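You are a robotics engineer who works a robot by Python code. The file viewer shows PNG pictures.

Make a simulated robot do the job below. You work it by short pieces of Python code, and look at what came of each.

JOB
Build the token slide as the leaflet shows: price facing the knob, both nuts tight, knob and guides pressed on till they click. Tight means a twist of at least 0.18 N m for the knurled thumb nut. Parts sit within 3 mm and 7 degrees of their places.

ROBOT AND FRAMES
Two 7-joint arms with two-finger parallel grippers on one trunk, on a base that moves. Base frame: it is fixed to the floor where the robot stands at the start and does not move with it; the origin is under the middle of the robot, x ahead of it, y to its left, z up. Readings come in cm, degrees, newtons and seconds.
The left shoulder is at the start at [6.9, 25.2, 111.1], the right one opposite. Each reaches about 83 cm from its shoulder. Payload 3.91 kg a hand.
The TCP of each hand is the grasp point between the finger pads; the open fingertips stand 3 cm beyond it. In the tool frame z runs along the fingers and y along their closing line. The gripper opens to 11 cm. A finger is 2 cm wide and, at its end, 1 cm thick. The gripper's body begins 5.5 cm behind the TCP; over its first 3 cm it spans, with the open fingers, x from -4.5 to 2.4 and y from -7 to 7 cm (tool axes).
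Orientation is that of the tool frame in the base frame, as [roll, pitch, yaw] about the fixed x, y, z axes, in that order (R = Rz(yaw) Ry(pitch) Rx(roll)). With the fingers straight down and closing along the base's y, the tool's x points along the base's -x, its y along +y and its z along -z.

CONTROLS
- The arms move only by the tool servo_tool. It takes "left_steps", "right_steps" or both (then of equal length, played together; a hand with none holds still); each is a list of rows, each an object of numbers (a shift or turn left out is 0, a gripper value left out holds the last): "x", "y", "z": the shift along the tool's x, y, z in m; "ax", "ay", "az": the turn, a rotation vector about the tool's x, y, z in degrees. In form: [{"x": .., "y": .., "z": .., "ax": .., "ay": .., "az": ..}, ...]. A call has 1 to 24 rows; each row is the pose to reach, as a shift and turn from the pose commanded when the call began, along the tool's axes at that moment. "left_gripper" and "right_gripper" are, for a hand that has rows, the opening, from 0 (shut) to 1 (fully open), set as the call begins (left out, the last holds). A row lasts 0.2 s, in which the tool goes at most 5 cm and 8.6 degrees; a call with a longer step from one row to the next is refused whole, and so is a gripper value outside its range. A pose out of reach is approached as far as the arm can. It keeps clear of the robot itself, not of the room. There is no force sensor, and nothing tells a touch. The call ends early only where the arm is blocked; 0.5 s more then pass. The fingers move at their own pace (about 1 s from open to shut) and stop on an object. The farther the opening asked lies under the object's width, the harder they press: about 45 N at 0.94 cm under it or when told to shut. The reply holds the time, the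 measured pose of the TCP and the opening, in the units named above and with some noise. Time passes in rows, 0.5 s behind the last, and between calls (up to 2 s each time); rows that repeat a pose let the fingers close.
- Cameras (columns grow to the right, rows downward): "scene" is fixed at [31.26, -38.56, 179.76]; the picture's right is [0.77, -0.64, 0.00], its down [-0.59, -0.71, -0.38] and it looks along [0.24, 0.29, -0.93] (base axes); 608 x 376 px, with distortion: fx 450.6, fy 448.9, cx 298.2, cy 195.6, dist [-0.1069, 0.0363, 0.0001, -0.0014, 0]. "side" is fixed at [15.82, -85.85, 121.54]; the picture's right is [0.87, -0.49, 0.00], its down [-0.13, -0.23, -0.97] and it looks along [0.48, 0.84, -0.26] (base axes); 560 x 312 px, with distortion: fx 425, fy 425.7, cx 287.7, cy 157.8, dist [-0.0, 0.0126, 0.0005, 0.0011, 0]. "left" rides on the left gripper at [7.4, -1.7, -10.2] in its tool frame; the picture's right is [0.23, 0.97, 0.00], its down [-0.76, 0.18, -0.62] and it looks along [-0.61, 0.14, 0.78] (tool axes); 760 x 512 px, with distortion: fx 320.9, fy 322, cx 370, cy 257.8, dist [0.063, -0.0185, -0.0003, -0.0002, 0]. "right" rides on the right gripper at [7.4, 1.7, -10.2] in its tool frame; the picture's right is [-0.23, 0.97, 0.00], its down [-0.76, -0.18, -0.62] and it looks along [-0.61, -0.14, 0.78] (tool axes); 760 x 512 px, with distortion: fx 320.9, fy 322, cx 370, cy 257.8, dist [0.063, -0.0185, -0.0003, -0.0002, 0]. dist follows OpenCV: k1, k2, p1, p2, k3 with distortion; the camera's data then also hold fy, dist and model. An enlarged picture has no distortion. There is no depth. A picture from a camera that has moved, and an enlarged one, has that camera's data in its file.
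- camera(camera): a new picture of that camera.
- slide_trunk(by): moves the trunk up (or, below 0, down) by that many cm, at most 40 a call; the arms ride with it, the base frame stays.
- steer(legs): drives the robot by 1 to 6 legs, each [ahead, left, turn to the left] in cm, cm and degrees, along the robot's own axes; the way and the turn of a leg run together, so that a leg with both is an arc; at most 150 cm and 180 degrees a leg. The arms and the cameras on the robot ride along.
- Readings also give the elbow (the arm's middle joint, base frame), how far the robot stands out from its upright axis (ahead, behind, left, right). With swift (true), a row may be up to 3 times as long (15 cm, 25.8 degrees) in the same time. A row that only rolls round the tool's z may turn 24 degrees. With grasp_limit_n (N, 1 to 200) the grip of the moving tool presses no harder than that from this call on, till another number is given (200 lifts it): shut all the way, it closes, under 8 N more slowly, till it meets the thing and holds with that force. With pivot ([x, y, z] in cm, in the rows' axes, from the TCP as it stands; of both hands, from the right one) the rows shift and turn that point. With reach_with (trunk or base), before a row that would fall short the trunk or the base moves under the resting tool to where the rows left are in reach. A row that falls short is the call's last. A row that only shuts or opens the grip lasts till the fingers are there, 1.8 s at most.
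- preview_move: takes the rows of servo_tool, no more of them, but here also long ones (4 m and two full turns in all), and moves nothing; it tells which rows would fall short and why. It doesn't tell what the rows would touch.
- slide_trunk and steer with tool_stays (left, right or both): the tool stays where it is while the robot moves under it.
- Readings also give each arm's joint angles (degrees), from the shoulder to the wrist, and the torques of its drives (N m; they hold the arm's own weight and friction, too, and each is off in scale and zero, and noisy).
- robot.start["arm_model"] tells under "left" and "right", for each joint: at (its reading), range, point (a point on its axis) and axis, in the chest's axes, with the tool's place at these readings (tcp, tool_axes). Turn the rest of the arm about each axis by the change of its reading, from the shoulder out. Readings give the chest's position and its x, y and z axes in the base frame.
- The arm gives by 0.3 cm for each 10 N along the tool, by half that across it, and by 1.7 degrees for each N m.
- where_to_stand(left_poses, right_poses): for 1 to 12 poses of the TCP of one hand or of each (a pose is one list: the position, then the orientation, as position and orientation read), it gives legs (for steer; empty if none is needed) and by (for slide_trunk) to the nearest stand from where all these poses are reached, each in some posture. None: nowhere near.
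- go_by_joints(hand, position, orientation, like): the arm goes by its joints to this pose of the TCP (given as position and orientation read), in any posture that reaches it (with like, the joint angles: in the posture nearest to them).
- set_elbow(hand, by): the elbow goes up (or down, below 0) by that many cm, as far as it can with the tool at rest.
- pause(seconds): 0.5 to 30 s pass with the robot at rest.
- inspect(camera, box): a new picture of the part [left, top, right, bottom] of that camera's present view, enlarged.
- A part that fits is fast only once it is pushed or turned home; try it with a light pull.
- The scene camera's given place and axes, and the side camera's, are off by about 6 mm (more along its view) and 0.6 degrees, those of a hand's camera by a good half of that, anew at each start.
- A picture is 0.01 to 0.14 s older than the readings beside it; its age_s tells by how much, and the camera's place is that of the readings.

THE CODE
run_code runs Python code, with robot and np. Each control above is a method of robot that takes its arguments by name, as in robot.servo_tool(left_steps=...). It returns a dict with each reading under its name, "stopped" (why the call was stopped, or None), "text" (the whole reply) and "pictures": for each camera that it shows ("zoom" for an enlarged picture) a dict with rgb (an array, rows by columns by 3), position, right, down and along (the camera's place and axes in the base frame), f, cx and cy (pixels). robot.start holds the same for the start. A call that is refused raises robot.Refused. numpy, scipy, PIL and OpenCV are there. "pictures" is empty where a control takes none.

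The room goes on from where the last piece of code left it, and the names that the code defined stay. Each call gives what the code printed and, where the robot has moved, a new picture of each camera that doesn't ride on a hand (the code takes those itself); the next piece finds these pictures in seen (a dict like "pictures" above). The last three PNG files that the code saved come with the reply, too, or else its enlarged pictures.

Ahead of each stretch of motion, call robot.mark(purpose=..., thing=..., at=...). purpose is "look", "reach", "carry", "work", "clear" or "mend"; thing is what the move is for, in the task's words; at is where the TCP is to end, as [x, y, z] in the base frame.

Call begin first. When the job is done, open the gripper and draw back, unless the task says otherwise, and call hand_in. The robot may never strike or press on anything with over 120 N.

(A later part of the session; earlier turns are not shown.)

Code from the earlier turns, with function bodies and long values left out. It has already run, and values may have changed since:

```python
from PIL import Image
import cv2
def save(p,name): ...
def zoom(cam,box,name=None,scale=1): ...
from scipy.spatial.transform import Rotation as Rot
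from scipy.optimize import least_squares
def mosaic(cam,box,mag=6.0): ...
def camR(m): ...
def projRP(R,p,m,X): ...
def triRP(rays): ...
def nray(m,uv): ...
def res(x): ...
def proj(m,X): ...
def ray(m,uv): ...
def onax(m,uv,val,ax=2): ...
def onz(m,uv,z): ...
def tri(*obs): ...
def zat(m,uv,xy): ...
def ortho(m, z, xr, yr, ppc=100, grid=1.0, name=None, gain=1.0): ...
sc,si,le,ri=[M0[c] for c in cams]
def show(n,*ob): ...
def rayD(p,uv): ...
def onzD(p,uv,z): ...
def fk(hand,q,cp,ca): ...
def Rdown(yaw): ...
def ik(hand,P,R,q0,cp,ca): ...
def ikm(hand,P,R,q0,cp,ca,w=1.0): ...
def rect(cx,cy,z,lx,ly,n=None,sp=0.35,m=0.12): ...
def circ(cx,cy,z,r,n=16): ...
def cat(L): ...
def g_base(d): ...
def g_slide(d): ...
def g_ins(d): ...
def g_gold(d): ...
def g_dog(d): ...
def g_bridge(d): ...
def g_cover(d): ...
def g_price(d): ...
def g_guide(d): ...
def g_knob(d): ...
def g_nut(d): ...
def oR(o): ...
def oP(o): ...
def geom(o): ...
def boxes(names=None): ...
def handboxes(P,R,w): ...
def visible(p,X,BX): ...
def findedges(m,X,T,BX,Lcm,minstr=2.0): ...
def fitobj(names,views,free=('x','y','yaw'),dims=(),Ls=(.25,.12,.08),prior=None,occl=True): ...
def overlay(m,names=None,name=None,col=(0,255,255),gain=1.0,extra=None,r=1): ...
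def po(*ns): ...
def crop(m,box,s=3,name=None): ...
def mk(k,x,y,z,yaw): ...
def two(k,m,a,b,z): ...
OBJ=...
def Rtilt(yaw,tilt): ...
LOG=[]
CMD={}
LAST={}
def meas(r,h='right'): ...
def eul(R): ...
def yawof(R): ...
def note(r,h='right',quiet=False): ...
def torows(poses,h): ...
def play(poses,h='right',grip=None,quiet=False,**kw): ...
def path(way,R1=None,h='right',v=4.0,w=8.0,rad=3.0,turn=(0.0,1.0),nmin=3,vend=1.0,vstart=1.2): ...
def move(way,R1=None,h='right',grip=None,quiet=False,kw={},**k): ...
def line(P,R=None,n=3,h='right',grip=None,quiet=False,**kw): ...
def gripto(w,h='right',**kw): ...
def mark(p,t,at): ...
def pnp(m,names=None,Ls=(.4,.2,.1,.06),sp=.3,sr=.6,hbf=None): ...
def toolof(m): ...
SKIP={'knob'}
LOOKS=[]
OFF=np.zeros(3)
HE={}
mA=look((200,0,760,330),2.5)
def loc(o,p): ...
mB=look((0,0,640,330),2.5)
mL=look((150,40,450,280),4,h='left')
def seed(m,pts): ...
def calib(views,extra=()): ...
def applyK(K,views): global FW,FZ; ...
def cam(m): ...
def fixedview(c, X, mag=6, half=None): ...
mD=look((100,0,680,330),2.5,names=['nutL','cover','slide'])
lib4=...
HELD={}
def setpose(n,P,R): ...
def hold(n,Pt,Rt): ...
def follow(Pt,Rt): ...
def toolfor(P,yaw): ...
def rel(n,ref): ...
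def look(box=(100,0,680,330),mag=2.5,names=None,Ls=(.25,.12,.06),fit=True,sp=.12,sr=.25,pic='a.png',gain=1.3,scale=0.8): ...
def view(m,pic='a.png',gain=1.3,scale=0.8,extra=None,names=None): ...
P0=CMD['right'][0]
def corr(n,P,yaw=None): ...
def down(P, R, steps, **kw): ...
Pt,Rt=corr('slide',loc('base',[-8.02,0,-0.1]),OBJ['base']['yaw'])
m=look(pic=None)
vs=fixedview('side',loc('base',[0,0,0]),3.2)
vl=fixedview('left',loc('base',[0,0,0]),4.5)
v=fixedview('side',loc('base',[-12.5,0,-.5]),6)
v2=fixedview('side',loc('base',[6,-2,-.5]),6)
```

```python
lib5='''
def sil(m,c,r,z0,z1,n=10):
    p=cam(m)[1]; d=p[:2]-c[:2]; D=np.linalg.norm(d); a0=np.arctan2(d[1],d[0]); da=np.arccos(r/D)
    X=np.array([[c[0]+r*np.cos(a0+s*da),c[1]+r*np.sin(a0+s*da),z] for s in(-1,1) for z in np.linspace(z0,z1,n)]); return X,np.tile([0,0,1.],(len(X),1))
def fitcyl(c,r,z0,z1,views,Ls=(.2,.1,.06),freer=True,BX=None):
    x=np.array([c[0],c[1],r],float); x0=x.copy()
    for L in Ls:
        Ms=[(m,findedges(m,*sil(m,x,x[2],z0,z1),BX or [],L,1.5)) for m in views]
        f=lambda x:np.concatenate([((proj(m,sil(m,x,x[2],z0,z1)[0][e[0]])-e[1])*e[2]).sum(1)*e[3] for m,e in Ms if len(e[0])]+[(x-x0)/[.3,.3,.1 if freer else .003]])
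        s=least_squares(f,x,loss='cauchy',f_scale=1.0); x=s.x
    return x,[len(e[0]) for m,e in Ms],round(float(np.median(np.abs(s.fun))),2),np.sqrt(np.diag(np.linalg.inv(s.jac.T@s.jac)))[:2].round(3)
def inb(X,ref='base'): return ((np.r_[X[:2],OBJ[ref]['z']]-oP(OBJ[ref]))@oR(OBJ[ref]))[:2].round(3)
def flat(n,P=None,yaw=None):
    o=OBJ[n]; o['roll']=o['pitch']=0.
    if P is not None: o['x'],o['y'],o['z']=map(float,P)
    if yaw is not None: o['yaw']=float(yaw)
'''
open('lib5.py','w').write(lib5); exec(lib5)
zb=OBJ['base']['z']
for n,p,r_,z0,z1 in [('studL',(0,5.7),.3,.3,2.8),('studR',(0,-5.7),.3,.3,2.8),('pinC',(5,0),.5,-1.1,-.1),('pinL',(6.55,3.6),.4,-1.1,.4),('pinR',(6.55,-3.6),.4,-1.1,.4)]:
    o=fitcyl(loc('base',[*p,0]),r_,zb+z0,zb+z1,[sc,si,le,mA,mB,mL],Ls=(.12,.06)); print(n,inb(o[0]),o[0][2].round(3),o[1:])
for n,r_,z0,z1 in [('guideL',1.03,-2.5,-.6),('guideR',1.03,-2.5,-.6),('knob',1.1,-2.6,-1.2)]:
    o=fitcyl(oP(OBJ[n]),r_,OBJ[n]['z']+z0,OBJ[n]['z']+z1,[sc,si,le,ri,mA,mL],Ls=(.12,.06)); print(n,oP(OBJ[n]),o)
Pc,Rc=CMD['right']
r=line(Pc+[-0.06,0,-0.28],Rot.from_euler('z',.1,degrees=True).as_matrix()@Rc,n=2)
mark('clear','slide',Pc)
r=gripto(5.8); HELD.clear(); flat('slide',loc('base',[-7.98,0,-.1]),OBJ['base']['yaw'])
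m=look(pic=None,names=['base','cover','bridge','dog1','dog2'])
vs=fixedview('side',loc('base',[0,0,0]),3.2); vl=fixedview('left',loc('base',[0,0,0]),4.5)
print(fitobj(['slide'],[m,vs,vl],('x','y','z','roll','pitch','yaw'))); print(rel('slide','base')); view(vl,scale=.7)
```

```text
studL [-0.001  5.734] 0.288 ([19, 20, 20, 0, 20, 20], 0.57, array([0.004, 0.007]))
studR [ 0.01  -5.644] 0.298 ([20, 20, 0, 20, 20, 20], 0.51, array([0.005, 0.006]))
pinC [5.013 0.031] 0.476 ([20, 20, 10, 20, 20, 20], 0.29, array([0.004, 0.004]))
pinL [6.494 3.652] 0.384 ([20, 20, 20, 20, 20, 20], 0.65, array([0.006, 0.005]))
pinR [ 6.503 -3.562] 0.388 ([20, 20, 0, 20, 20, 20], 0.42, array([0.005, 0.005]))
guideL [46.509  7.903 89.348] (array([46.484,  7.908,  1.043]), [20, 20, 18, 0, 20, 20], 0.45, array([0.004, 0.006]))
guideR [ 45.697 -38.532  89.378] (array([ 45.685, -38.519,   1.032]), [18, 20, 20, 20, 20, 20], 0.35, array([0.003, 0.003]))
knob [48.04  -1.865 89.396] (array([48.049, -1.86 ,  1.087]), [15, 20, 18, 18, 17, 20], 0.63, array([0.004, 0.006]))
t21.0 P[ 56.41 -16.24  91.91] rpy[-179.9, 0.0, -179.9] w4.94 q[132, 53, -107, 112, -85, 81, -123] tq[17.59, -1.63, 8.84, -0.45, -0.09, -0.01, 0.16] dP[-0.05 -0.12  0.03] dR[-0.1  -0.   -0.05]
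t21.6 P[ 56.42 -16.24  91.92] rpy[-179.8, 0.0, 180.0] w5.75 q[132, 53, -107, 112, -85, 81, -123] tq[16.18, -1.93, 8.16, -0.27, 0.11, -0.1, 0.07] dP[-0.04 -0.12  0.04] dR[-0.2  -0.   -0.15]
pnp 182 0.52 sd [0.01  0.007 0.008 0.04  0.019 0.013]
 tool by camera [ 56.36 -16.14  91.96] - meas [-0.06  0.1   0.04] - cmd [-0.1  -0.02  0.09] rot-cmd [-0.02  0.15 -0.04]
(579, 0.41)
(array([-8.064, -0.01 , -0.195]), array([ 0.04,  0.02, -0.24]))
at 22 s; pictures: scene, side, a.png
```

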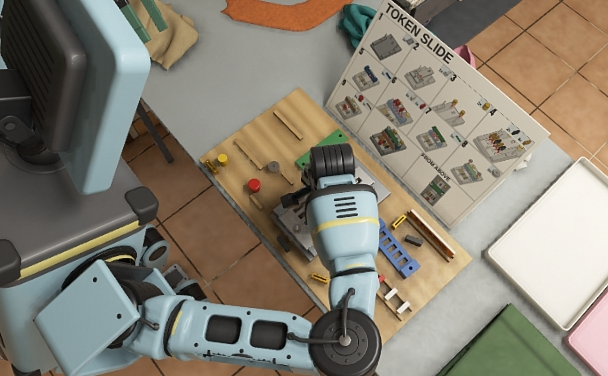

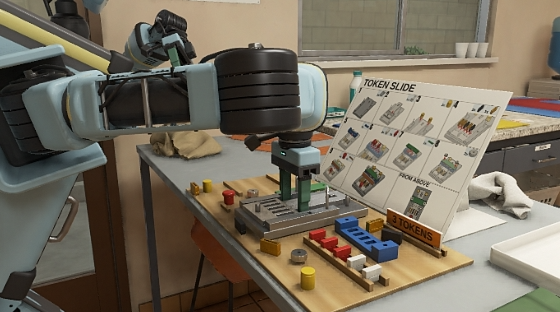

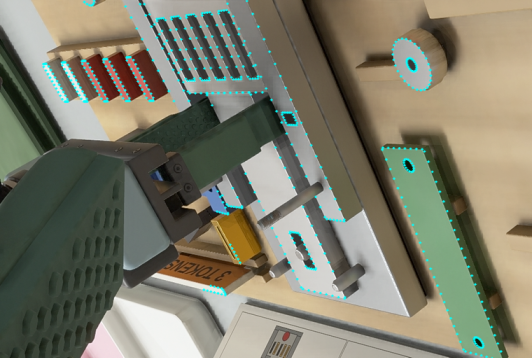

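```python
flat('slide')
m6=look((150,0,620,300),4.5,names=['base','cover','bridge','dog1','dog2'],pic=None)
def orthoL(m,ref,z,xr,yr,ppc=100,gain=1.0,grid=None):
    H=int((xr[1]-xr[0])*ppc); W=int((yr[1]-yr[0])*ppc)
    xs=xr[1]-np.arange(H)/ppc; ys=yr[1]-np.arange(W)/ppc
    G=np.stack([*np.meshgrid(xs,ys,indexing='ij'),np.full((H,W),z)],-1)@oR(OBJ[ref]).T+oP(OBJ[ref])
    uv=proj(m,G).astype(np.float32); im=cv2.remap(m['rgb'],uv[...,0],uv[...,1],cv2.INTER_CUBIC)
    im=np.ascontiguousarray((255*(im/255.)**(1/gain)).astype(np.uint8))
    if grid:
        for x in np.arange(np.ceil(xr[0]/grid)*grid,xr[1],grid):
            v=int(round((xr[1]-x)*ppc)); cv2.putText(im,'%g'%round(x,2),(2,v-2),0,0.4,(0,255,255),1)
            for y in np.arange(np.ceil(yr[0]/grid)*grid,yr[1],grid): cv2.drawMarker(im,(int(round((yr[1]-y)*ppc)),v),(0,255,255),cv2.MARKER_CROSS,5,1)
        for y in np.arange(np.ceil(yr[0]/grid)*grid,yr[1],grid): cv2.putText(im,'%g'%round(y,2),(int(round((yr[1]-y)*ppc))+2,12),0,0.4,(0,255,255),1)
    return im
a=orthoL(m6,'base',0,(-12,1),(4,7.2),80,1.3,1); b=orthoL(m6,'base',0,(-12,1),(-7.2,-4),80,1.0,1)
c=orthoL(m6,'base',-.2,(-12,1),(-5,5),80,1.2,1)
Image.fromarray(np.hstack([a,c,b])).save('a.png')
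```

```text
pnp 82 0.6 sd [0.028 0.019 0.014 0.123 0.048 0.039]
 tool by camera [ 56.36 -16.15  91.95] - meas [-0.06  0.09  0.03] - cmd [-0.1  -0.03  0.07] rot-cmd [-0.06 -0.08 -0.  ]
at 22 s; pictures: a.png
```

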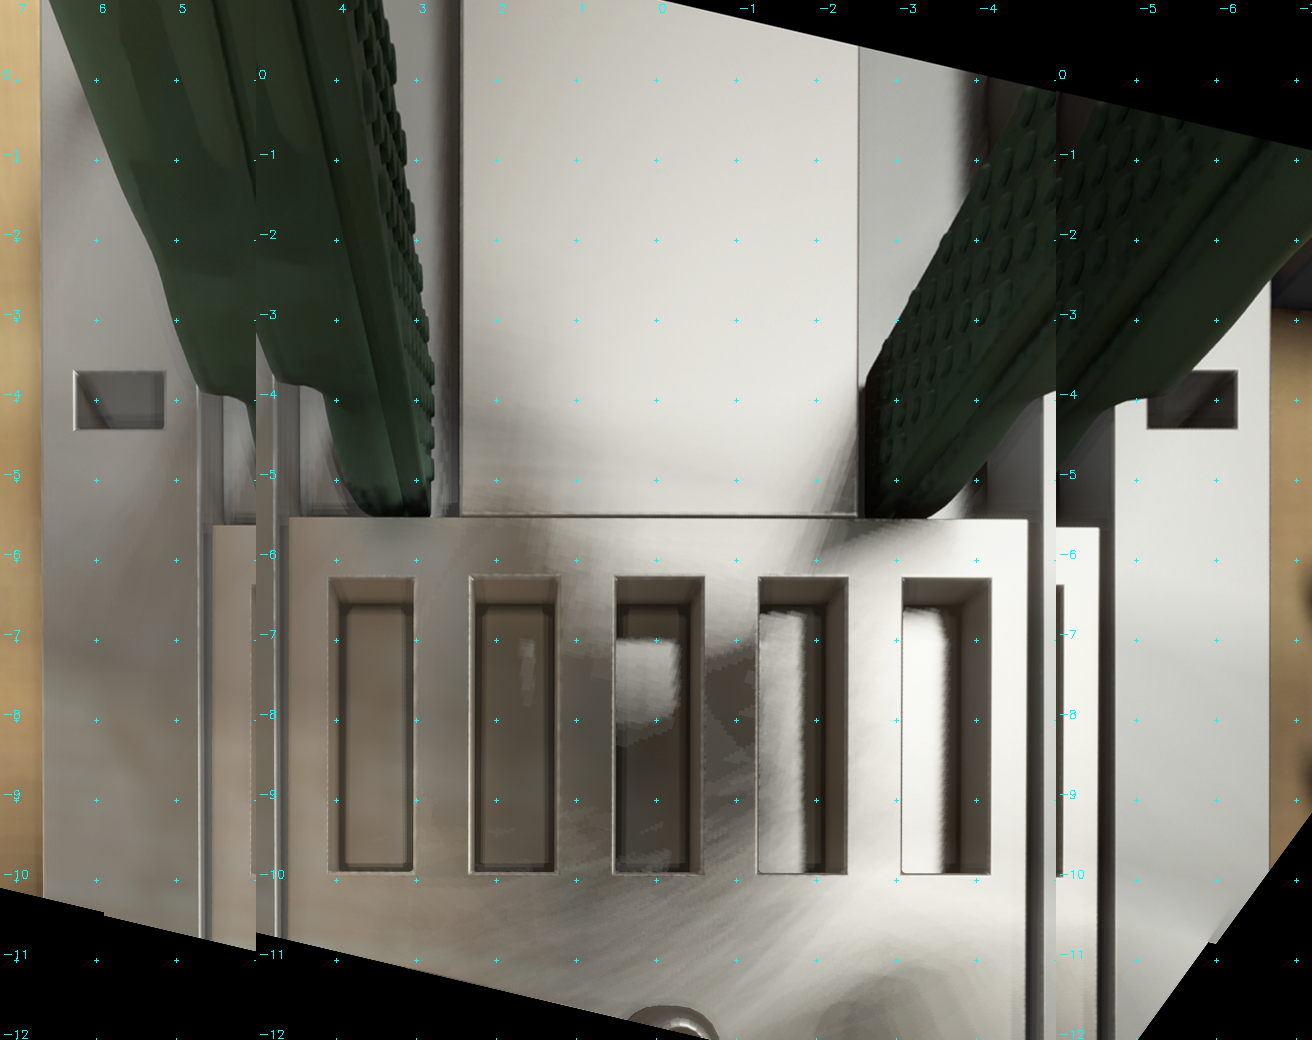

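```python
OBJ['guideL'].update(x=46.49,y=7.905); OBJ['guideR'].update(x=45.69,y=-38.52)
def reach(n,G,R,w,zt,label=None,v=4.0,**k):
    P0=CMD['right'][0]; mark('reach',label or n,G)
    return move([[P0[0],P0[1],zt],[G[0],G[1],zt],G],R,grip=w,v=v,**k)
G=oP(OBJ['guideL'])+[0,0,1.75]
r=reach('guideL',G,Rdown(180),None,96.5,'guide',rad=2.0)
r=gripto(0)
m=look(pic=None,names=['gold1','nutL','cover'])
print(fitobj(['guideL'],[m],('x','y'))); po('guideL'); view(m,scale=.6)
```

```text
t24.2 P[46.4   8.18 91.03] rpy[-179.8, 0.0, 180.0] w5.75 q[133, 16, -105, 117, -83, 74, -82] tq[16.88, 0.63, 7.74, -0.43, 0.09, -0.16, 0.11] dP[-0.09  0.27 -0.07] dR[-0.2  0.   0. ]
t25.0 P[46.38  8.17 91.05] rpy[-179.8, 0.0, 180.0] w1.96 q[133, 16, -105, 117, -83, 74, -82] tq[16.68, 0.29, 7.69, -0.88, 0.1, -0.08, 0.05] dP[-0.11  0.26 -0.05] dR[-0.2  0.   0. ]
pnp 54 0.44 sd [0.049 0.055 0.038 0.223 0.224 0.17 ]
 tool by camera [46.45  8.07 91.04] - meas [ 0.07 -0.1  -0.01] - cmd [-0.04  0.17 -0.06] rot-cmd [-0.1  -0.02 -0.15]
(15, 0.46)
guideL {'x': 46.45, 'y': 8.043, 'z': 89.348, 'yaw': 0.103}
at 25 s; pictures: scene, side, a.png
```

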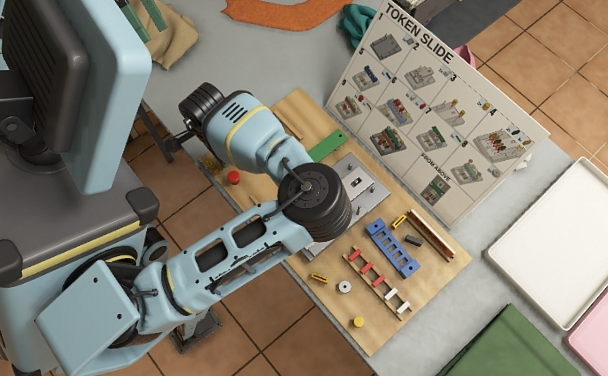

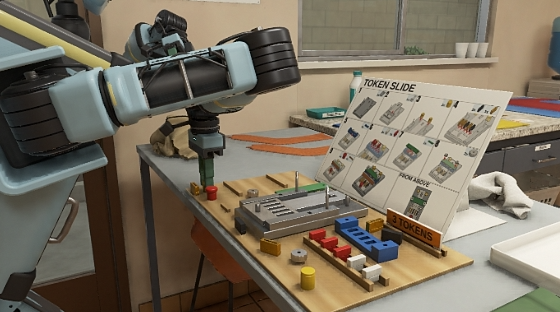

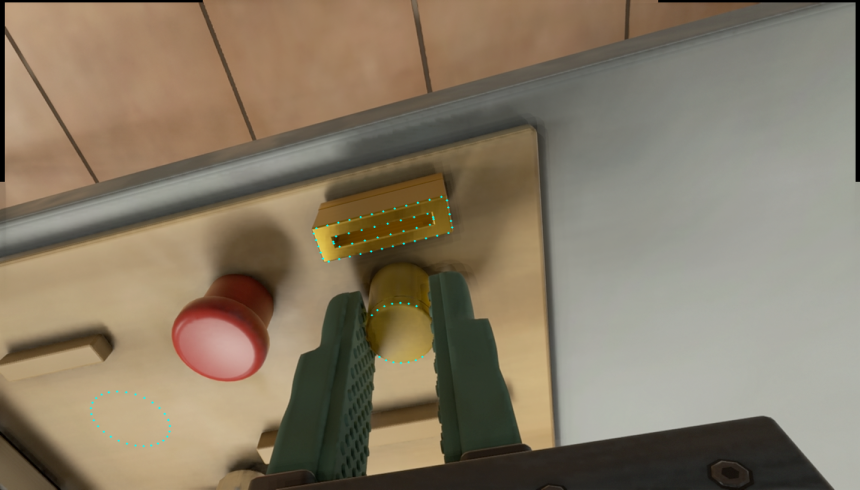

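```python
print('knob now',onz(m,(218/.6,347/.6),89.3))
sav=CMD['right']; CMD['right']=LOG[-3][1]['right']; P0=CMD['right'][0]
for p,_ in path([[P0[0],P0[1],96.5],[G[0],G[1],96.5],G],Rdown(180),v=4.0,rad=2.0): print(p.round(1),end=' ')
CMD['right']=sav
vs=fixedview('side',[50,0,88],4); vc=fixedview('scene',[50,0,88],4); vl=fixedview('left',[50,0,88],3)
Image.fromarray(np.hstack([overlay(vs)[:310],overlay(vc)[30:340]])).save('a.png'); view(vl,'b.png',scale=1)
```

```text
knob now [45.709  2.67  89.3  ]
[ 56.5 -16.1  93.7] [ 56.  -15.   96.4] [ 54.5 -11.5  96.5] [53.1 -8.1 96.5] [51.7 -4.6 96.5] [50.2 -1.2 96.5] [48.8  2.3 96.5] [47.4  5.7 96.5] [46.5  7.9 94.8] [46.5  7.9 92.5] [46.5  7.9 91.1]
at 25 s; pictures: a.png, b.png
```

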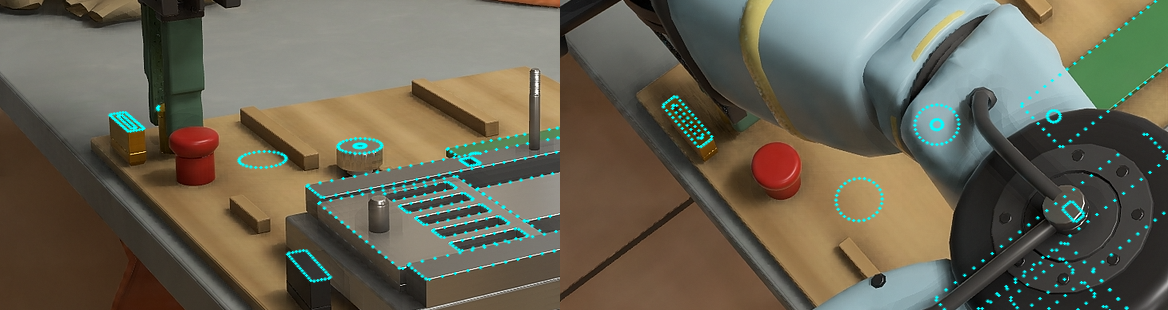

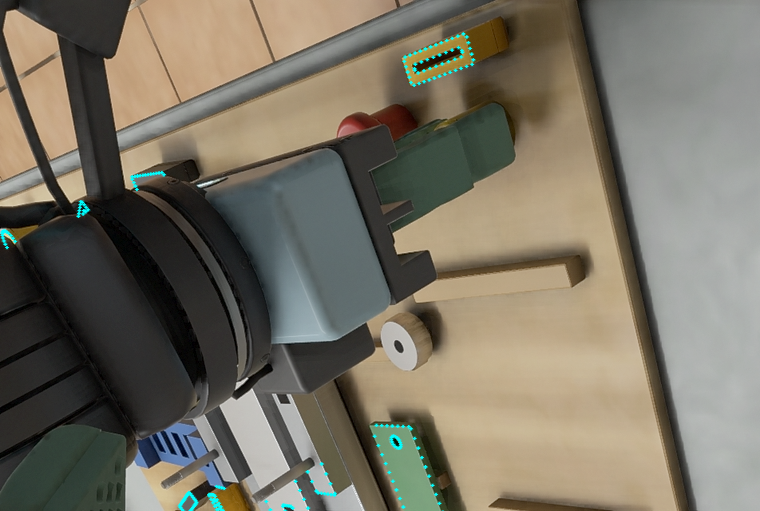

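```python
OBJ['knob'].update(x=45.71,y=2.67)
o=fitcyl(oP(OBJ['knob']),1.087,OBJ['knob']['z']-2.6,OBJ['knob']['z']-1.3,[vs,vc,m],freer=False); print(o); OBJ['knob'].update(x=float(o[0][0]),y=float(o[0][1]))
hold('guideL',*toolof(m))
def carry(n,Pt,Rt,zt,hover,label=None,v=4.0,rad=2.5,**k):
    P0=CMD['right'][0]; mark('carry',label or n,Pt)
    return move([[P0[0],P0[1],zt],[Pt[0],Pt[1],zt],Pt+[0,0,hover]],Rt,v=v,rad=rad,**k)
PINL=[6.497,3.645]; PINR=[6.5,-3.56]
Rt=Rdown(180); Pt=loc('base',[*PINL,-1.4+2.8])-Rt@HELD['p']
r=carry('guideL',Pt,Rt,100.5,2.65,'guide')
m=look(pic=None)
vs=fixedview('side',oP(OBJ['guideL'])-[0,0,2],6); vl=fixedview('left',oP(OBJ['guideL'])-[0,0,2],6)
print(fitobj(['guideL'],[m,vs,vl],('x','y','z'))); print(rel('guideL','base'))
z=OBJ['guideL']['z']
o=fitcyl(oP(OBJ['guideL']),1.037,z-2.6,z-1.5,[m,vs,vl],Ls=(.12,.06),freer=False); print('guide low',inb(o[0]),o[1:])
o=fitcyl(loc('base',[*PINL,0]),.386,zb-.3,zb+.45,[m,vs,vl],Ls=(.12,.06),freer=False); print('pin',inb(o[0]),o[1:])
view(m); Image.fromarray(np.hstack([vs['rgb'],vl['rgb'][100:412]])).save('b.png')
```

```text
(array([45.707,  2.68 ,  1.083]), [20, 18, 14], 0.32, array([0.006, 0.007]))
held guideL [-0.   -0.03  1.69] [0.1  0.02 0.25]
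t27.9 P[ 66.78 -12.31  95.81] rpy[-179.8, 0.0, 180.0] w1.96 q[131, 37, -102, 85, -80, 86, -133] tq[19.59, -1.77, 8.44, -1.25, 0.12, -0.1, 0.01] dP[-0.1   0.08 -0.03] dR[-0.2  0.  -0. ]
pnp 224 0.67 sd [0.017 0.011 0.007 0.046 0.031 0.015]
 tool by camera [ 66.8  -12.29  96.  ] - meas [0.02 0.02 0.19] - cmd [-0.08  0.1   0.16] rot-cmd [0.09 0.19 0.14]
(26, 0.8)
(array([6.555, 3.735, 4.024]), array([ 0.19,  0.2 , -0.03]))
guide low [6.531 3.812] ([1, 15, 13], 0.1, array([0.005, 0.008]))
pin [6.507 3.708] ([7, 20, 20], 0.76, array([0.007, 0.011]))
at 28 s; pictures: scene, side, a.png, b.png
```

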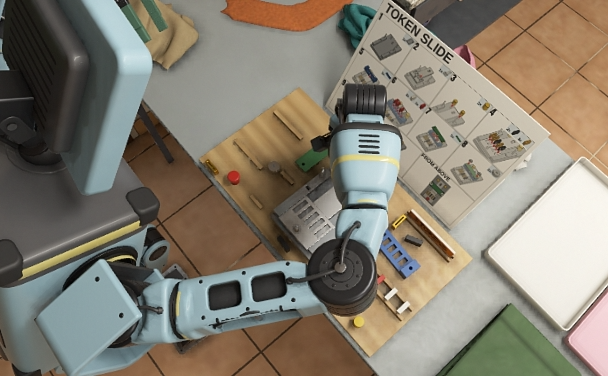

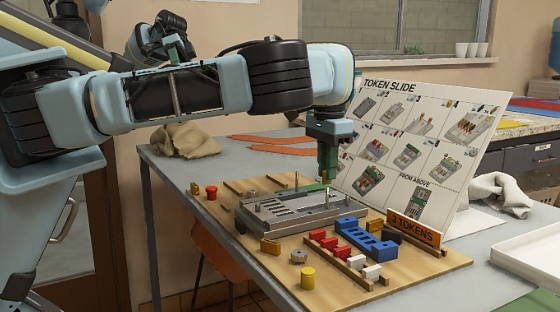

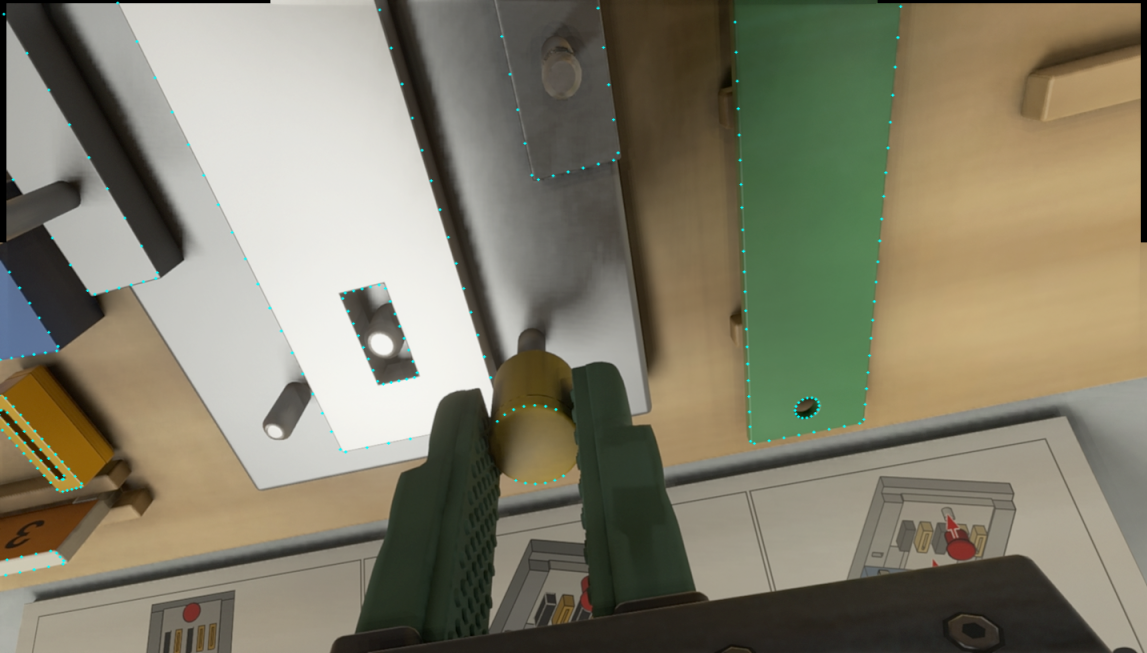

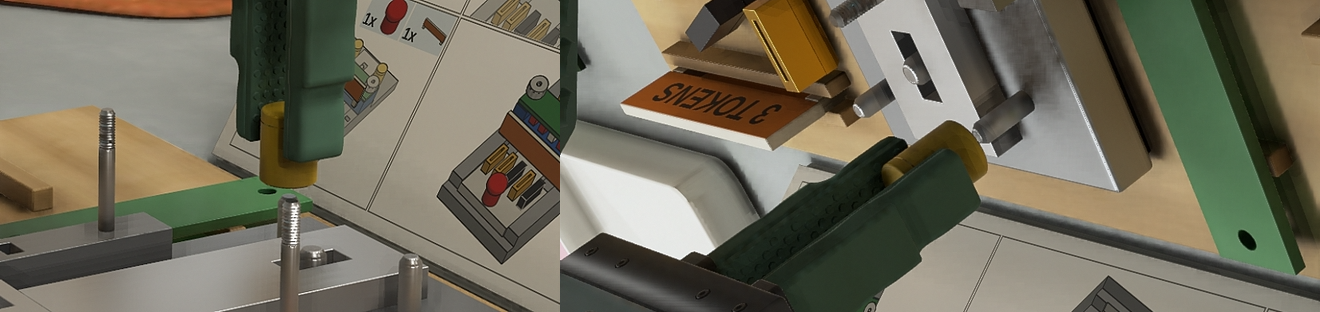

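```python
print('pinC',inb(onz(m,(381/.8,343/.8),zb+.15)),'pinR',inb(onz(m,(274/.8,431/.8),zb+.72)),'studL',inb(onz(m,(562/.8,76/.8),zb+4.5)))
flat('guideL',loc('base',[6.54,3.76,4.03])); hold('guideL',*toolof(m))
Pt,Rt=corr('guideL',loc('base',[6.5,3.65,1.4]))
r=down(Pt,Rt,[2.5,2.1,1.7,1.25])
m=look(pic=None); print(rel('guideL','base'))
vl=fixedview('left',oP(OBJ['guideL'])-[0,0,2],6); view(vl,scale=.6)
```

```text
pinC [ 4.994 -0.01 ] pinR [ 6.525 -3.647] studL [-0.015  5.701]
held guideL [-0.12 -0.02  1.87] [-0.09 -0.19  0.25]
t29.1 P[ 66.83 -12.31  94.49] rpy[-179.9, 0.0, -179.9] w1.96 q[130, 37, -104, 85, -80, 84, -133] tq[20.43, -0.62, 8.32, -0.69, 0.16, 0.1, 0.07] dP[-0.01  0.19  0.03] dR[-0.1 -0.   0.1]
pnp 194 0.69 sd [0.013 0.01  0.007 0.043 0.028 0.015]
 tool by camera [ 66.74 -12.43  94.61] - meas [-0.09 -0.12  0.12] - cmd [-0.1   0.07  0.15] rot-cmd [0.13 0.13 0.19]
(array([6.479, 3.616, 2.64 ]), array([ 0.04, -0.06,  0.02]))
at 29 s; pictures: scene, side, a.png
```

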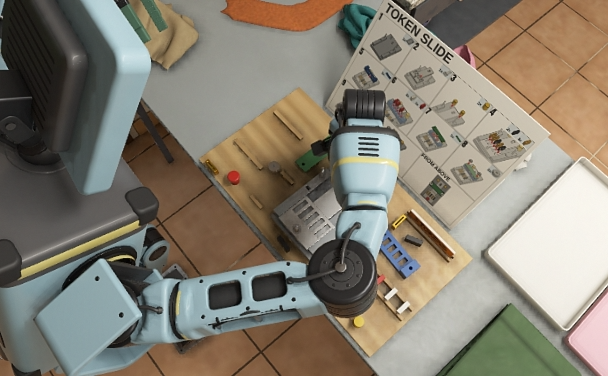

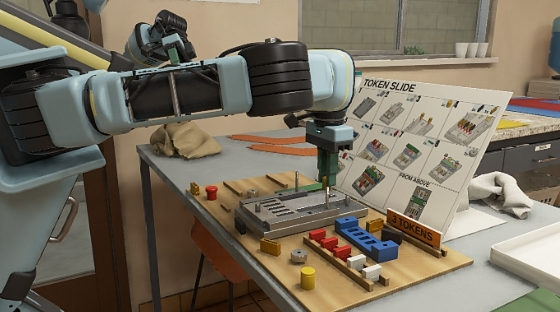

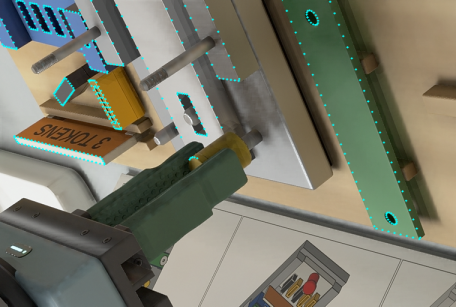

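```python
mark('work','guide',Pt)
r=down(Pt,Rt,[0.85,0.5,0.2,-0.1,-0.4,-0.7])
m=look(pic=None); print(rel('guideL','base'))
vs=fixedview('side',oP(OBJ['guideL'])-[0,0,2],6); vl=fixedview('left',oP(OBJ['guideL'])-[0,0,2],6)
ex=circ(*loc('base',[6.5,3.6,-1.4]),1.04,24)[0]
def strip(views,pic='a.png',X=None,half=3.0,px=420,extra=None,gain=1.4,names=()):
    out=[]
    for v in views:
        u=proj(v,X); R,p=cam(v); h=half*v['f']/((X-p)@R[:,2]); c=crop(v,(u[0]-h,u[1]-h,u[0]+h,u[1]+h),px/(2*h))
        im=overlay(c,names=list(names),gain=gain,extra=extra,r=1) if names else np.ascontiguousarray((255*(c['rgb']/255.)**(1/gain)).astype(np.uint8))
        if extra is not None and not names:
            for u in proj(c,np.array(extra)): cv2.circle(im,(int(u[0]*16),int(u[1]*16)),16,(255,0,255),-1,cv2.LINE_AA,4)
        out.append(cv2.resize(im,(px,px)))
    Image.fromarray(np.hstack(out)).save(pic)
strip([m,vl,vs],X=loc('base',[6.5,3.6,0]),extra=ex,half=2.5)
```

```text
t30.4 P[ 66.91 -12.39  93.15] rpy[-179.8, 0.1, -179.9] w1.96 q[129, 37, -104, 85, -81, 83, -133] tq[13.77, -0.73, 3.68, -1.16, -0.41, -0.04, 0.09] dP[0.07 0.11 0.64] dR[-0.2 -0.1  0.1]
pnp 160 0.64 sd [0.013 0.009 0.008 0.047 0.027 0.018]
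 tool by camera [ 66.77 -12.4   93.26] - meas [-0.14 -0.01  0.11] - cmd [-0.07  0.1   0.75] rot-cmd [0.08 0.19 0.22]
(array([6.509, 3.644, 1.291]), array([-0.01,  0.  ,  0.05]))
at 30 s; pictures: scene, side, a.png
```

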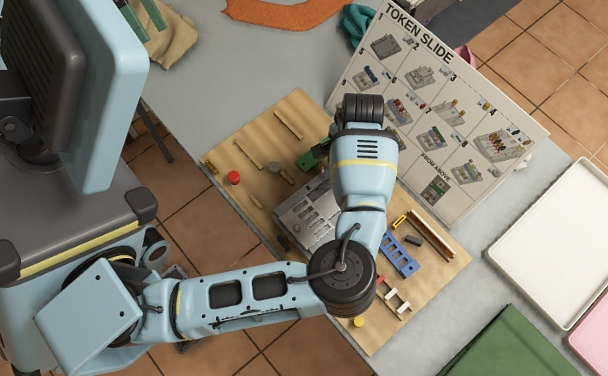

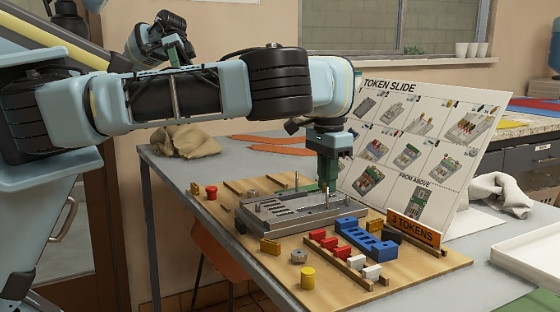

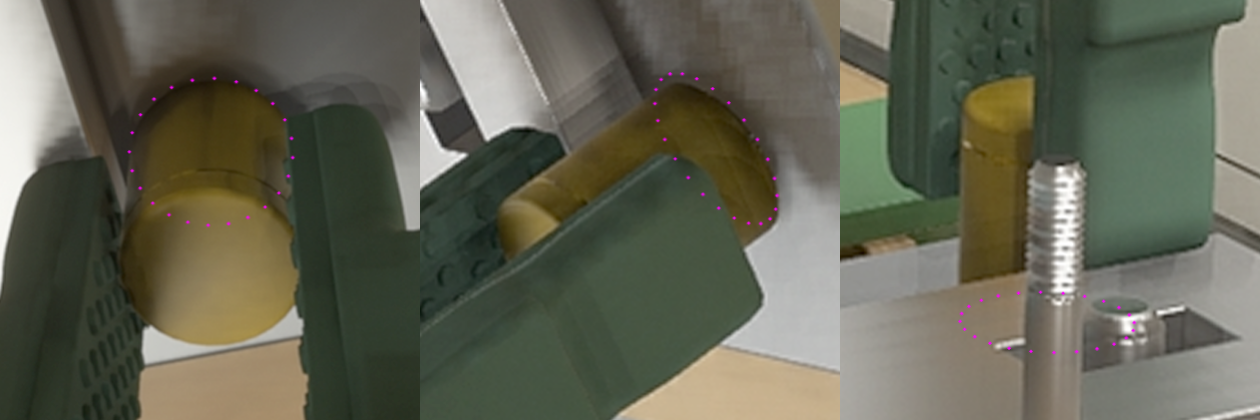

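```python
def gz(n,views,z0=None):
    # height of a guide from its top rim, axis known
    return fitobj([n],views,('z',),Ls=(.25,.12,.06),occl=True)
HELD.clear(); flat('guideL',loc('base',[6.5,3.6,1.4])); print(gz('guideL',[m]),rel('guideL','base'))
Pc=CMD['right'][0]
r=play([(Pt+[0,0,s],Rt) for s in (-.35,-.05)],quiet=True)
r=play([(Pt+[0,0,s],Rt) for s in (-.05,.15,.4,.65)],grip=0,grasp_limit_n=3)
m=look(pic=None); print(gz('guideL',[m]),rel('guideL','base'))
vs=fixedview('side',oP(OBJ['guideL'])-[0,0,2],6); vl=fixedview('left',oP(OBJ['guideL'])-[0,0,2],6)
ex=np.vstack([circ(*loc('base',[6.5,3.6,z]),1.04,24)[0] for z in(-1.4,1.4)])
strip([m,vl,vs],X=loc('base',[6.5,3.6,0]),extra=ex,half=2.5)
```

```text
(14, 1.6) (array([6.5  , 3.6  , 1.373]), array([0.  , 0.  , 0.05]))
t32.1 P[ 66.69 -12.35  93.87] rpy[180.0, 0.1, -179.9] w2.05 q[129, 37, -104, 86, -81, 84, -133] tq[21.12, 0.0, 8.25, -0.93, 0.0, 0.41, 0.05] dP[-0.15  0.15  0.01] dR[ 0.  -0.1  0.1]
pnp 183 0.71 sd [0.013 0.01  0.009 0.049 0.027 0.016]
 tool by camera [ 66.73 -12.45  93.9 ] - meas [ 0.04 -0.1   0.03] - cmd [-0.11  0.05  0.04] rot-cmd [0.22 0.05 0.23]
(8, 0.43) (array([6.5  , 3.6  , 1.434]), array([0.  , 0.  , 0.05]))
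at 32 s; pictures: scene, side, a.png
```

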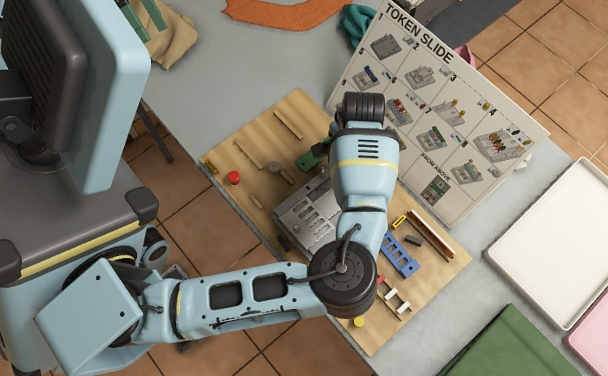

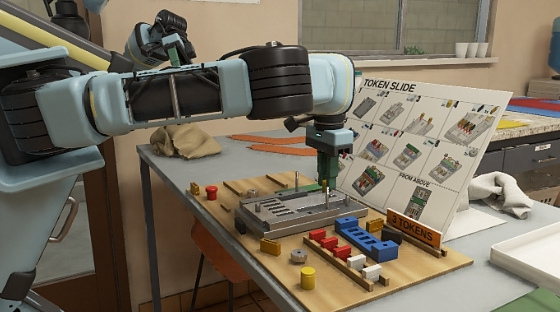

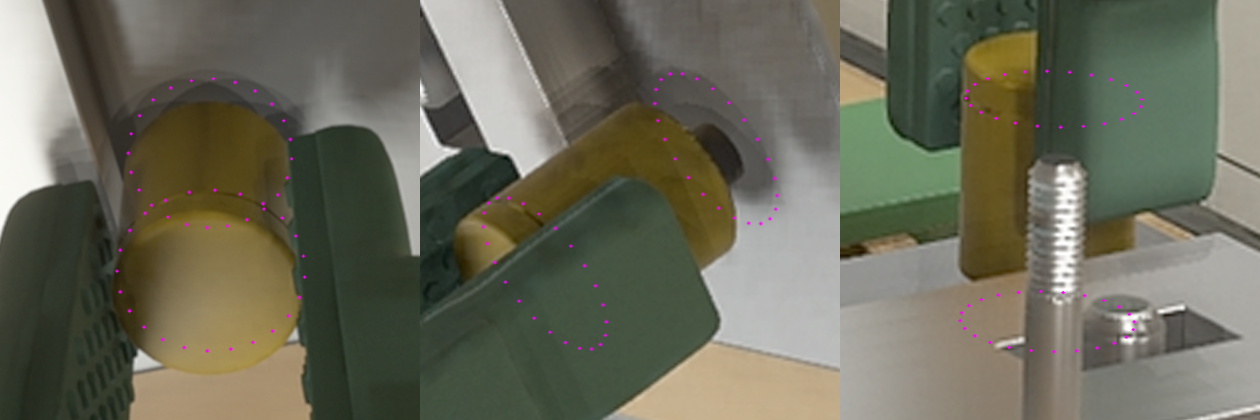

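```python
r=play([(Pt+[0,0,s],Rt) for s in (.65,.3,-.05,-.4,-.7,-1.0,-1.3)],grip=0,grasp_limit_n=200)
m=look(pic=None,box=(200,60,580,320),mag=3)
vs=fixedview('side',oP(OBJ['guideL'])-[0,0,2],6); vl=fixedview('left',oP(OBJ['guideL'])-[0,0,2],6)
strip([m,vl,vs],X=loc('base',[6.5,3.6,0]),extra=ex,half=2.5)
```

```text
t33.8 P[ 66.69 -12.38  93.22] rpy[179.8, 0.3, -179.8] w1.97 q[128, 37, -103, 85, -82, 83, -133] tq[8.18, -0.74, 0.14, 0.02, -0.33, -0.42, 0.08] dP[-0.15  0.12  1.31] dR[ 0.2 -0.3  0.2]
pnp 111 0.37 sd [0.02  0.018 0.011 0.076 0.047 0.03 ]
 tool by camera [ 66.78 -12.4   93.3 ] - meas [ 0.09 -0.02  0.08] - cmd [-0.06  0.1   1.39] rot-cmd [ 0.14 -0.04  0.24]
at 34 s; pictures: scene, side, a.png
```

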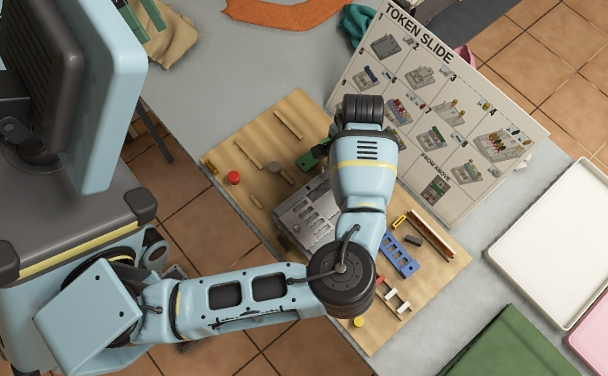

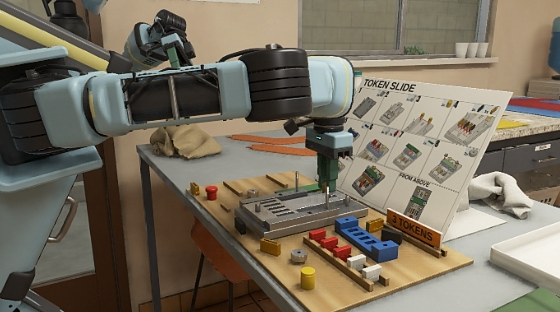

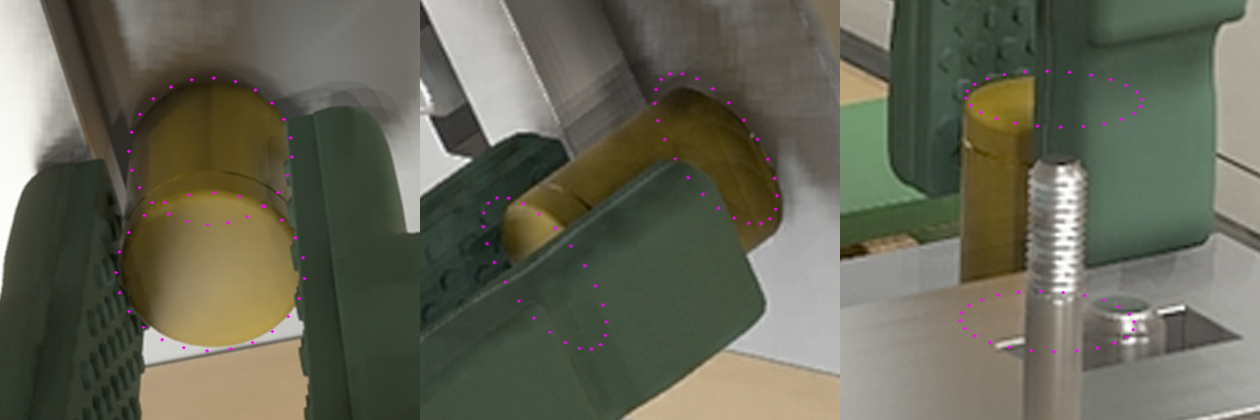

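```python
r=play([(Pt+[0,0,s],Rt) for s in (-.7,-.25)])
r=gripto(0,grasp_limit_n=2)
r=play([(Pt+[0,0,s],Rt) for s in (0,.25,.5)])
m=look(pic=None,box=(200,60,580,320),mag=3)
vs=fixedview('side',oP(OBJ['guideL'])-[0,0,2],6); vl=fixedview('left',oP(OBJ['guideL'])-[0,0,2],6)
strip([m,vl,vs],X=loc('base',[6.5,3.6,0]),extra=ex,half=2.5)
```

```text
t34.4 P[ 66.7  -12.38  93.23] rpy[179.8, 0.2, -179.8] w1.97 q[129, 37, -103, 86, -82, 83, -133] tq[17.46, 0.02, 5.86, -0.6, -0.06, 0.06, 0.09] dP[-0.14  0.12  0.27] dR[ 0.2 -0.2  0.2]
t35.1 P[ 66.69 -12.39  93.22] rpy[179.7, 0.3, -179.9] w2.03 q[129, 37, -103, 86, -82, 83, -133] tq[18.08, 0.0, 6.6, -0.47, 0.07, 0.26, 0.05] dP[-0.15  0.11  0.26] dR[ 0.3 -0.3  0.1]
t36.2 P[ 66.74 -12.39  93.62] rpy[179.8, -0.2, -179.8] w2.04 q[129, 37, -103, 85, -81, 84, -134] tq[21.41, -0.47, 8.23, -1.69, -0.51, 0.06, 0.06] dP[-0.1   0.11 -0.09] dR[0.2 0.2 0.2]
pnp 111 0.35 sd [0.017 0.02  0.009 0.066 0.052 0.032]
 tool by camera [ 66.78 -12.46  93.85] - meas [ 0.04 -0.07  0.23] - cmd [-0.06  0.03  0.14] rot-cmd [0.2  0.18 0.2 ]
at 36 s; pictures: scene, side, a.png
```

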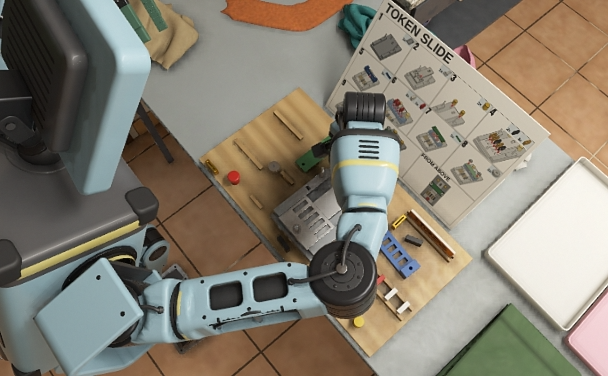

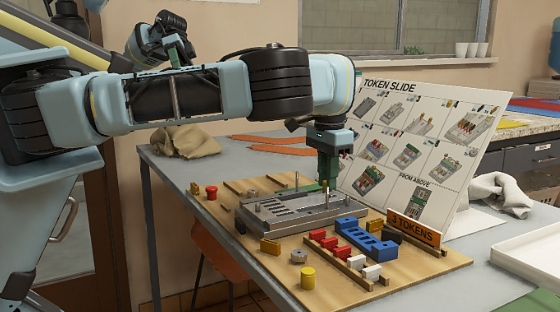

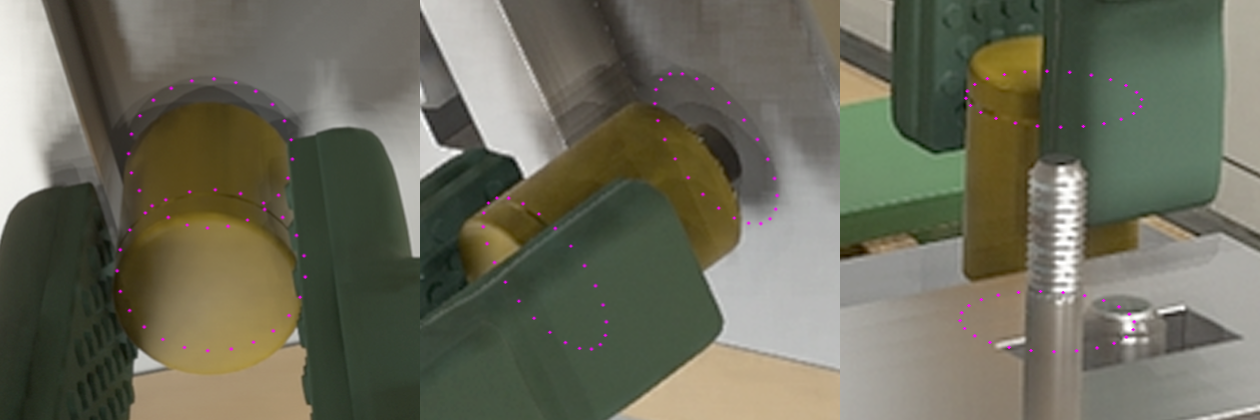

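```python
r=play([(Pt+[0,0,s],Rt) for s in (.5,.1,-.4,-.9,-1.4,-1.9,-2.3)],grip=0,grasp_limit_n=200)
m=look(pic=None,box=(200,60,580,320),mag=3)
vs=fixedview('side',oP(OBJ['guideL'])-[0,0,2],6); vl=fixedview('left',oP(OBJ['guideL'])-[0,0,2],6)
strip([m,vl,vs],X=loc('base',[6.5,3.6,0]),extra=ex,half=2.5); print(r['text'][:300])
```

```text
t37.9 P[ 66.75 -12.37  92.98] rpy[-179.9, 0.7, 179.9] w1.96 q[129, 37, -105, 85, -81, 82, -133] tq[1.73, -2.53, -4.06, 0.15, -0.2, -1.16, 0.02] dP[-0.09  0.13  2.07] dR[-0.1 -0.7 -0.1]
pnp 111 0.46 sd [0.02  0.018 0.011 0.078 0.048 0.031]
 tool by camera [ 66.79 -12.4   93.16] - meas [ 0.04 -0.03  0.18] - cmd [-0.05  0.1   2.25] rot-cmd [ 0.04 -0.5   0.01]
t: 37.9
left_position: [48.68, 30.82, 112.36]
left_orientation: [-140.3, 20.1, 155.1]
left_gripper_width: 11.02
left_joint angles: [103.9, 61.9, -43.0, 118.7, -55.4, 85.3, -148.7]
left_joint torques: [10.08, 2.32, 6.43, -0.22, 0.41, -0.66, -0.01]
left_elbow: [33.77, 63.9, 109.03]
right_position: [66
at 38 s; pictures: scene, side, a.png
```

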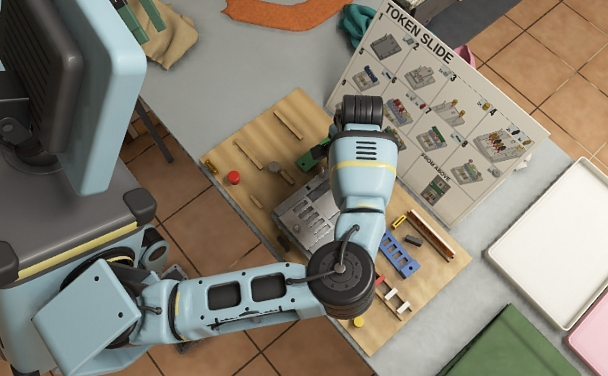

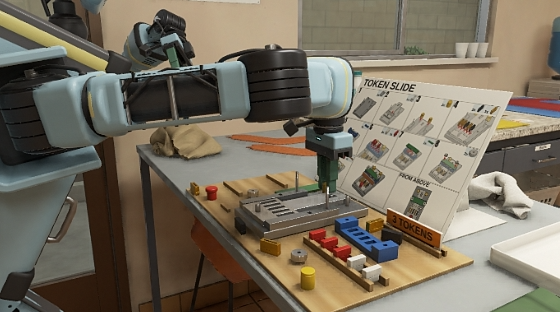

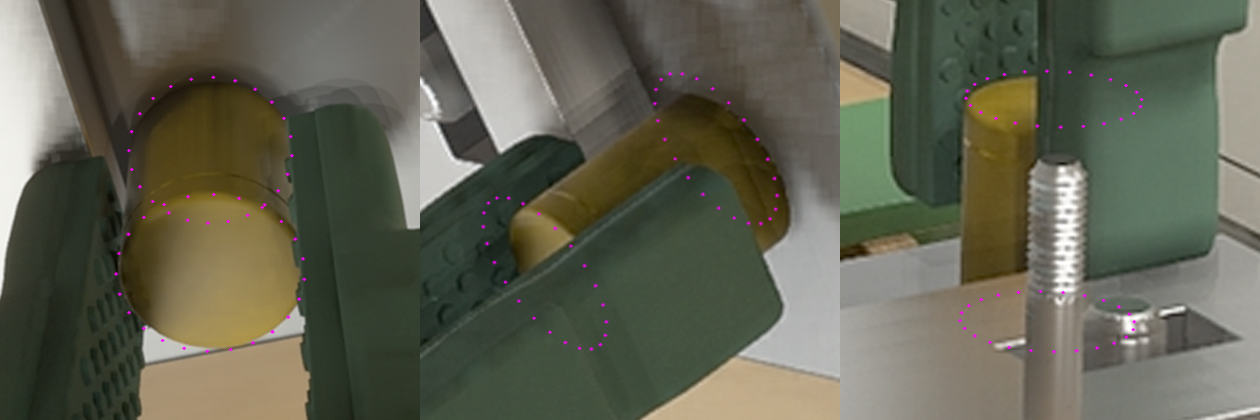

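```python
ims=[]
r=play([(Pt+[0,0,s],Rt) for s in (-1.5,-.7,-.25)])
for s in (-.05,.12,.3):
    r=play([(Pt+[0,0,s],Rt)])
    ims.append(fixedview('side',oP(OBJ['guideL'])-[0,0,2],6))
strip(ims,X=loc('base',[6.5,3.6,1]),extra=ex,half=1.8)
```

```text
t38.8 P[ 66.79 -12.39  92.98] rpy[-180.0, 0.2, -180.0] w1.98 q[129, 37, -104, 85, -81, 82, -133] tq[18.89, -0.69, 7.52, -0.84, 0.0, -0.08, 0.03] dP[-0.05  0.11  0.02] dR[-0.  -0.2  0. ]
t39.2 P[ 66.9  -12.37  93.01] rpy[180.0, -0.1, -179.9] w1.98 q[129, 37, -104, 85, -81, 83, -134] tq[20.81, -0.87, 8.79, -2.02, -0.37, -0.02, 0.03] dP[ 0.06  0.13 -0.15] dR[-0.   0.1  0.1]
t39.5 P[ 66.98 -12.51  93.2 ] rpy[180.0, 0.0, 180.0] w1.98 q[129, 37, -104, 85, -81, 83, -133] tq[20.64, -0.52, 8.4, -0.95, -0.04, 0.01, 0.07] dP[ 0.14 -0.01 -0.13] dR[-0. -0.  0.]
t40.0 P[ 66.9  -12.44  93.56] rpy[180.0, 0.0, 180.0] w1.98 q[130, 37, -104, 85, -81, 83, -133] tq[20.66, -1.03, 8.38, -1.21, 0.07, 0.0, 0.04] dP[0.06 0.06 0.05] dR[-0. -0.  0.]
at 40 s; pictures: scene, side, a.png
```

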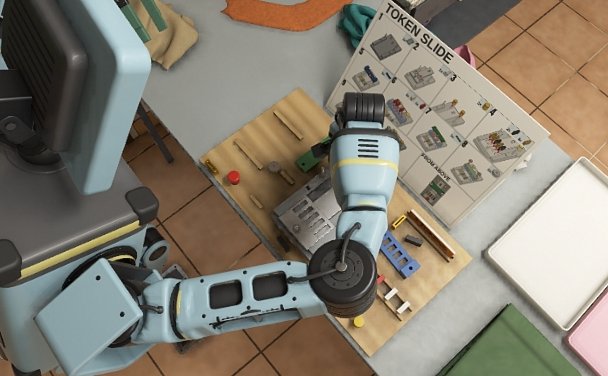

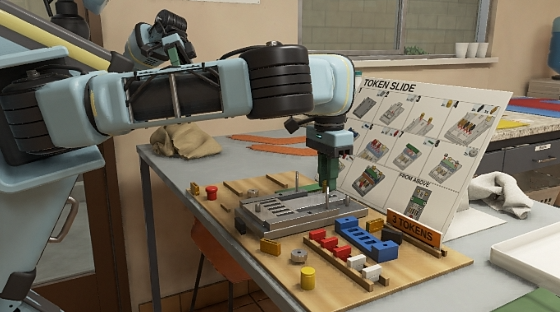

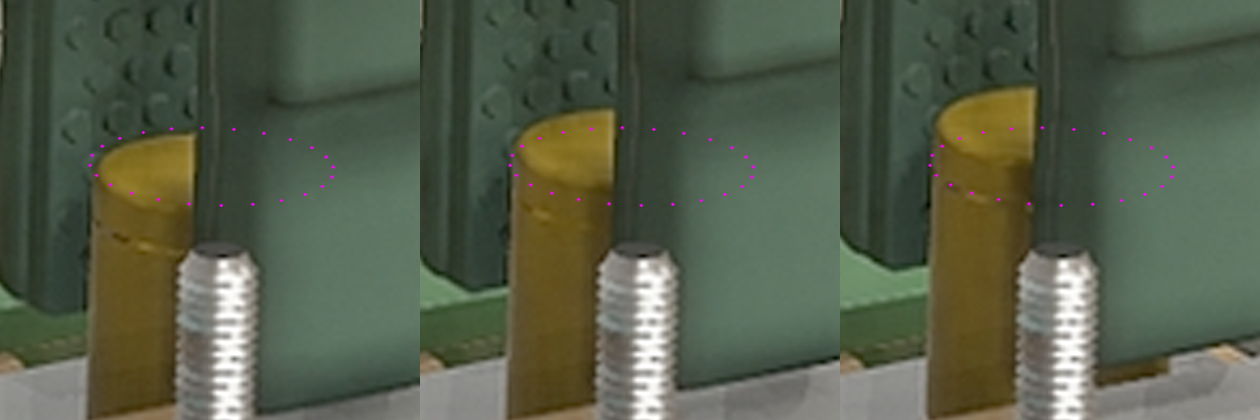

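```python
g=oP(OBJ['guideR'])
def rings(c,zs,r): return np.vstack([circ(c[0],c[1],z,r,24)[0] for z in zs])
strip([si,ri,le],'a.png',X=g-[0,0,1.4],half=2.0,px=520,extra=rings(g,[g[2],g[2]-2.8],1.04),gain=1.2)
pR=loc('base',[6.5,-3.6,0])
exr=np.vstack([rings(pR,[zb-1.4],.4),rings(pR,[zb+.8],.25),[loc('base',[x,-6.69,z]) for x in np.arange(0.2,2.3,.2) for z in (0,-1.4)]])
strip([si,vs],'b.png',X=loc('base',[4,-5,-.5]),half=3.0,px=760,extra=exr,gain=1.2)
print(g,zb)
```

```text
[ 45.69  -38.52   89.378] 90.1002386289684
at 40 s; pictures: a.png, b.png
```

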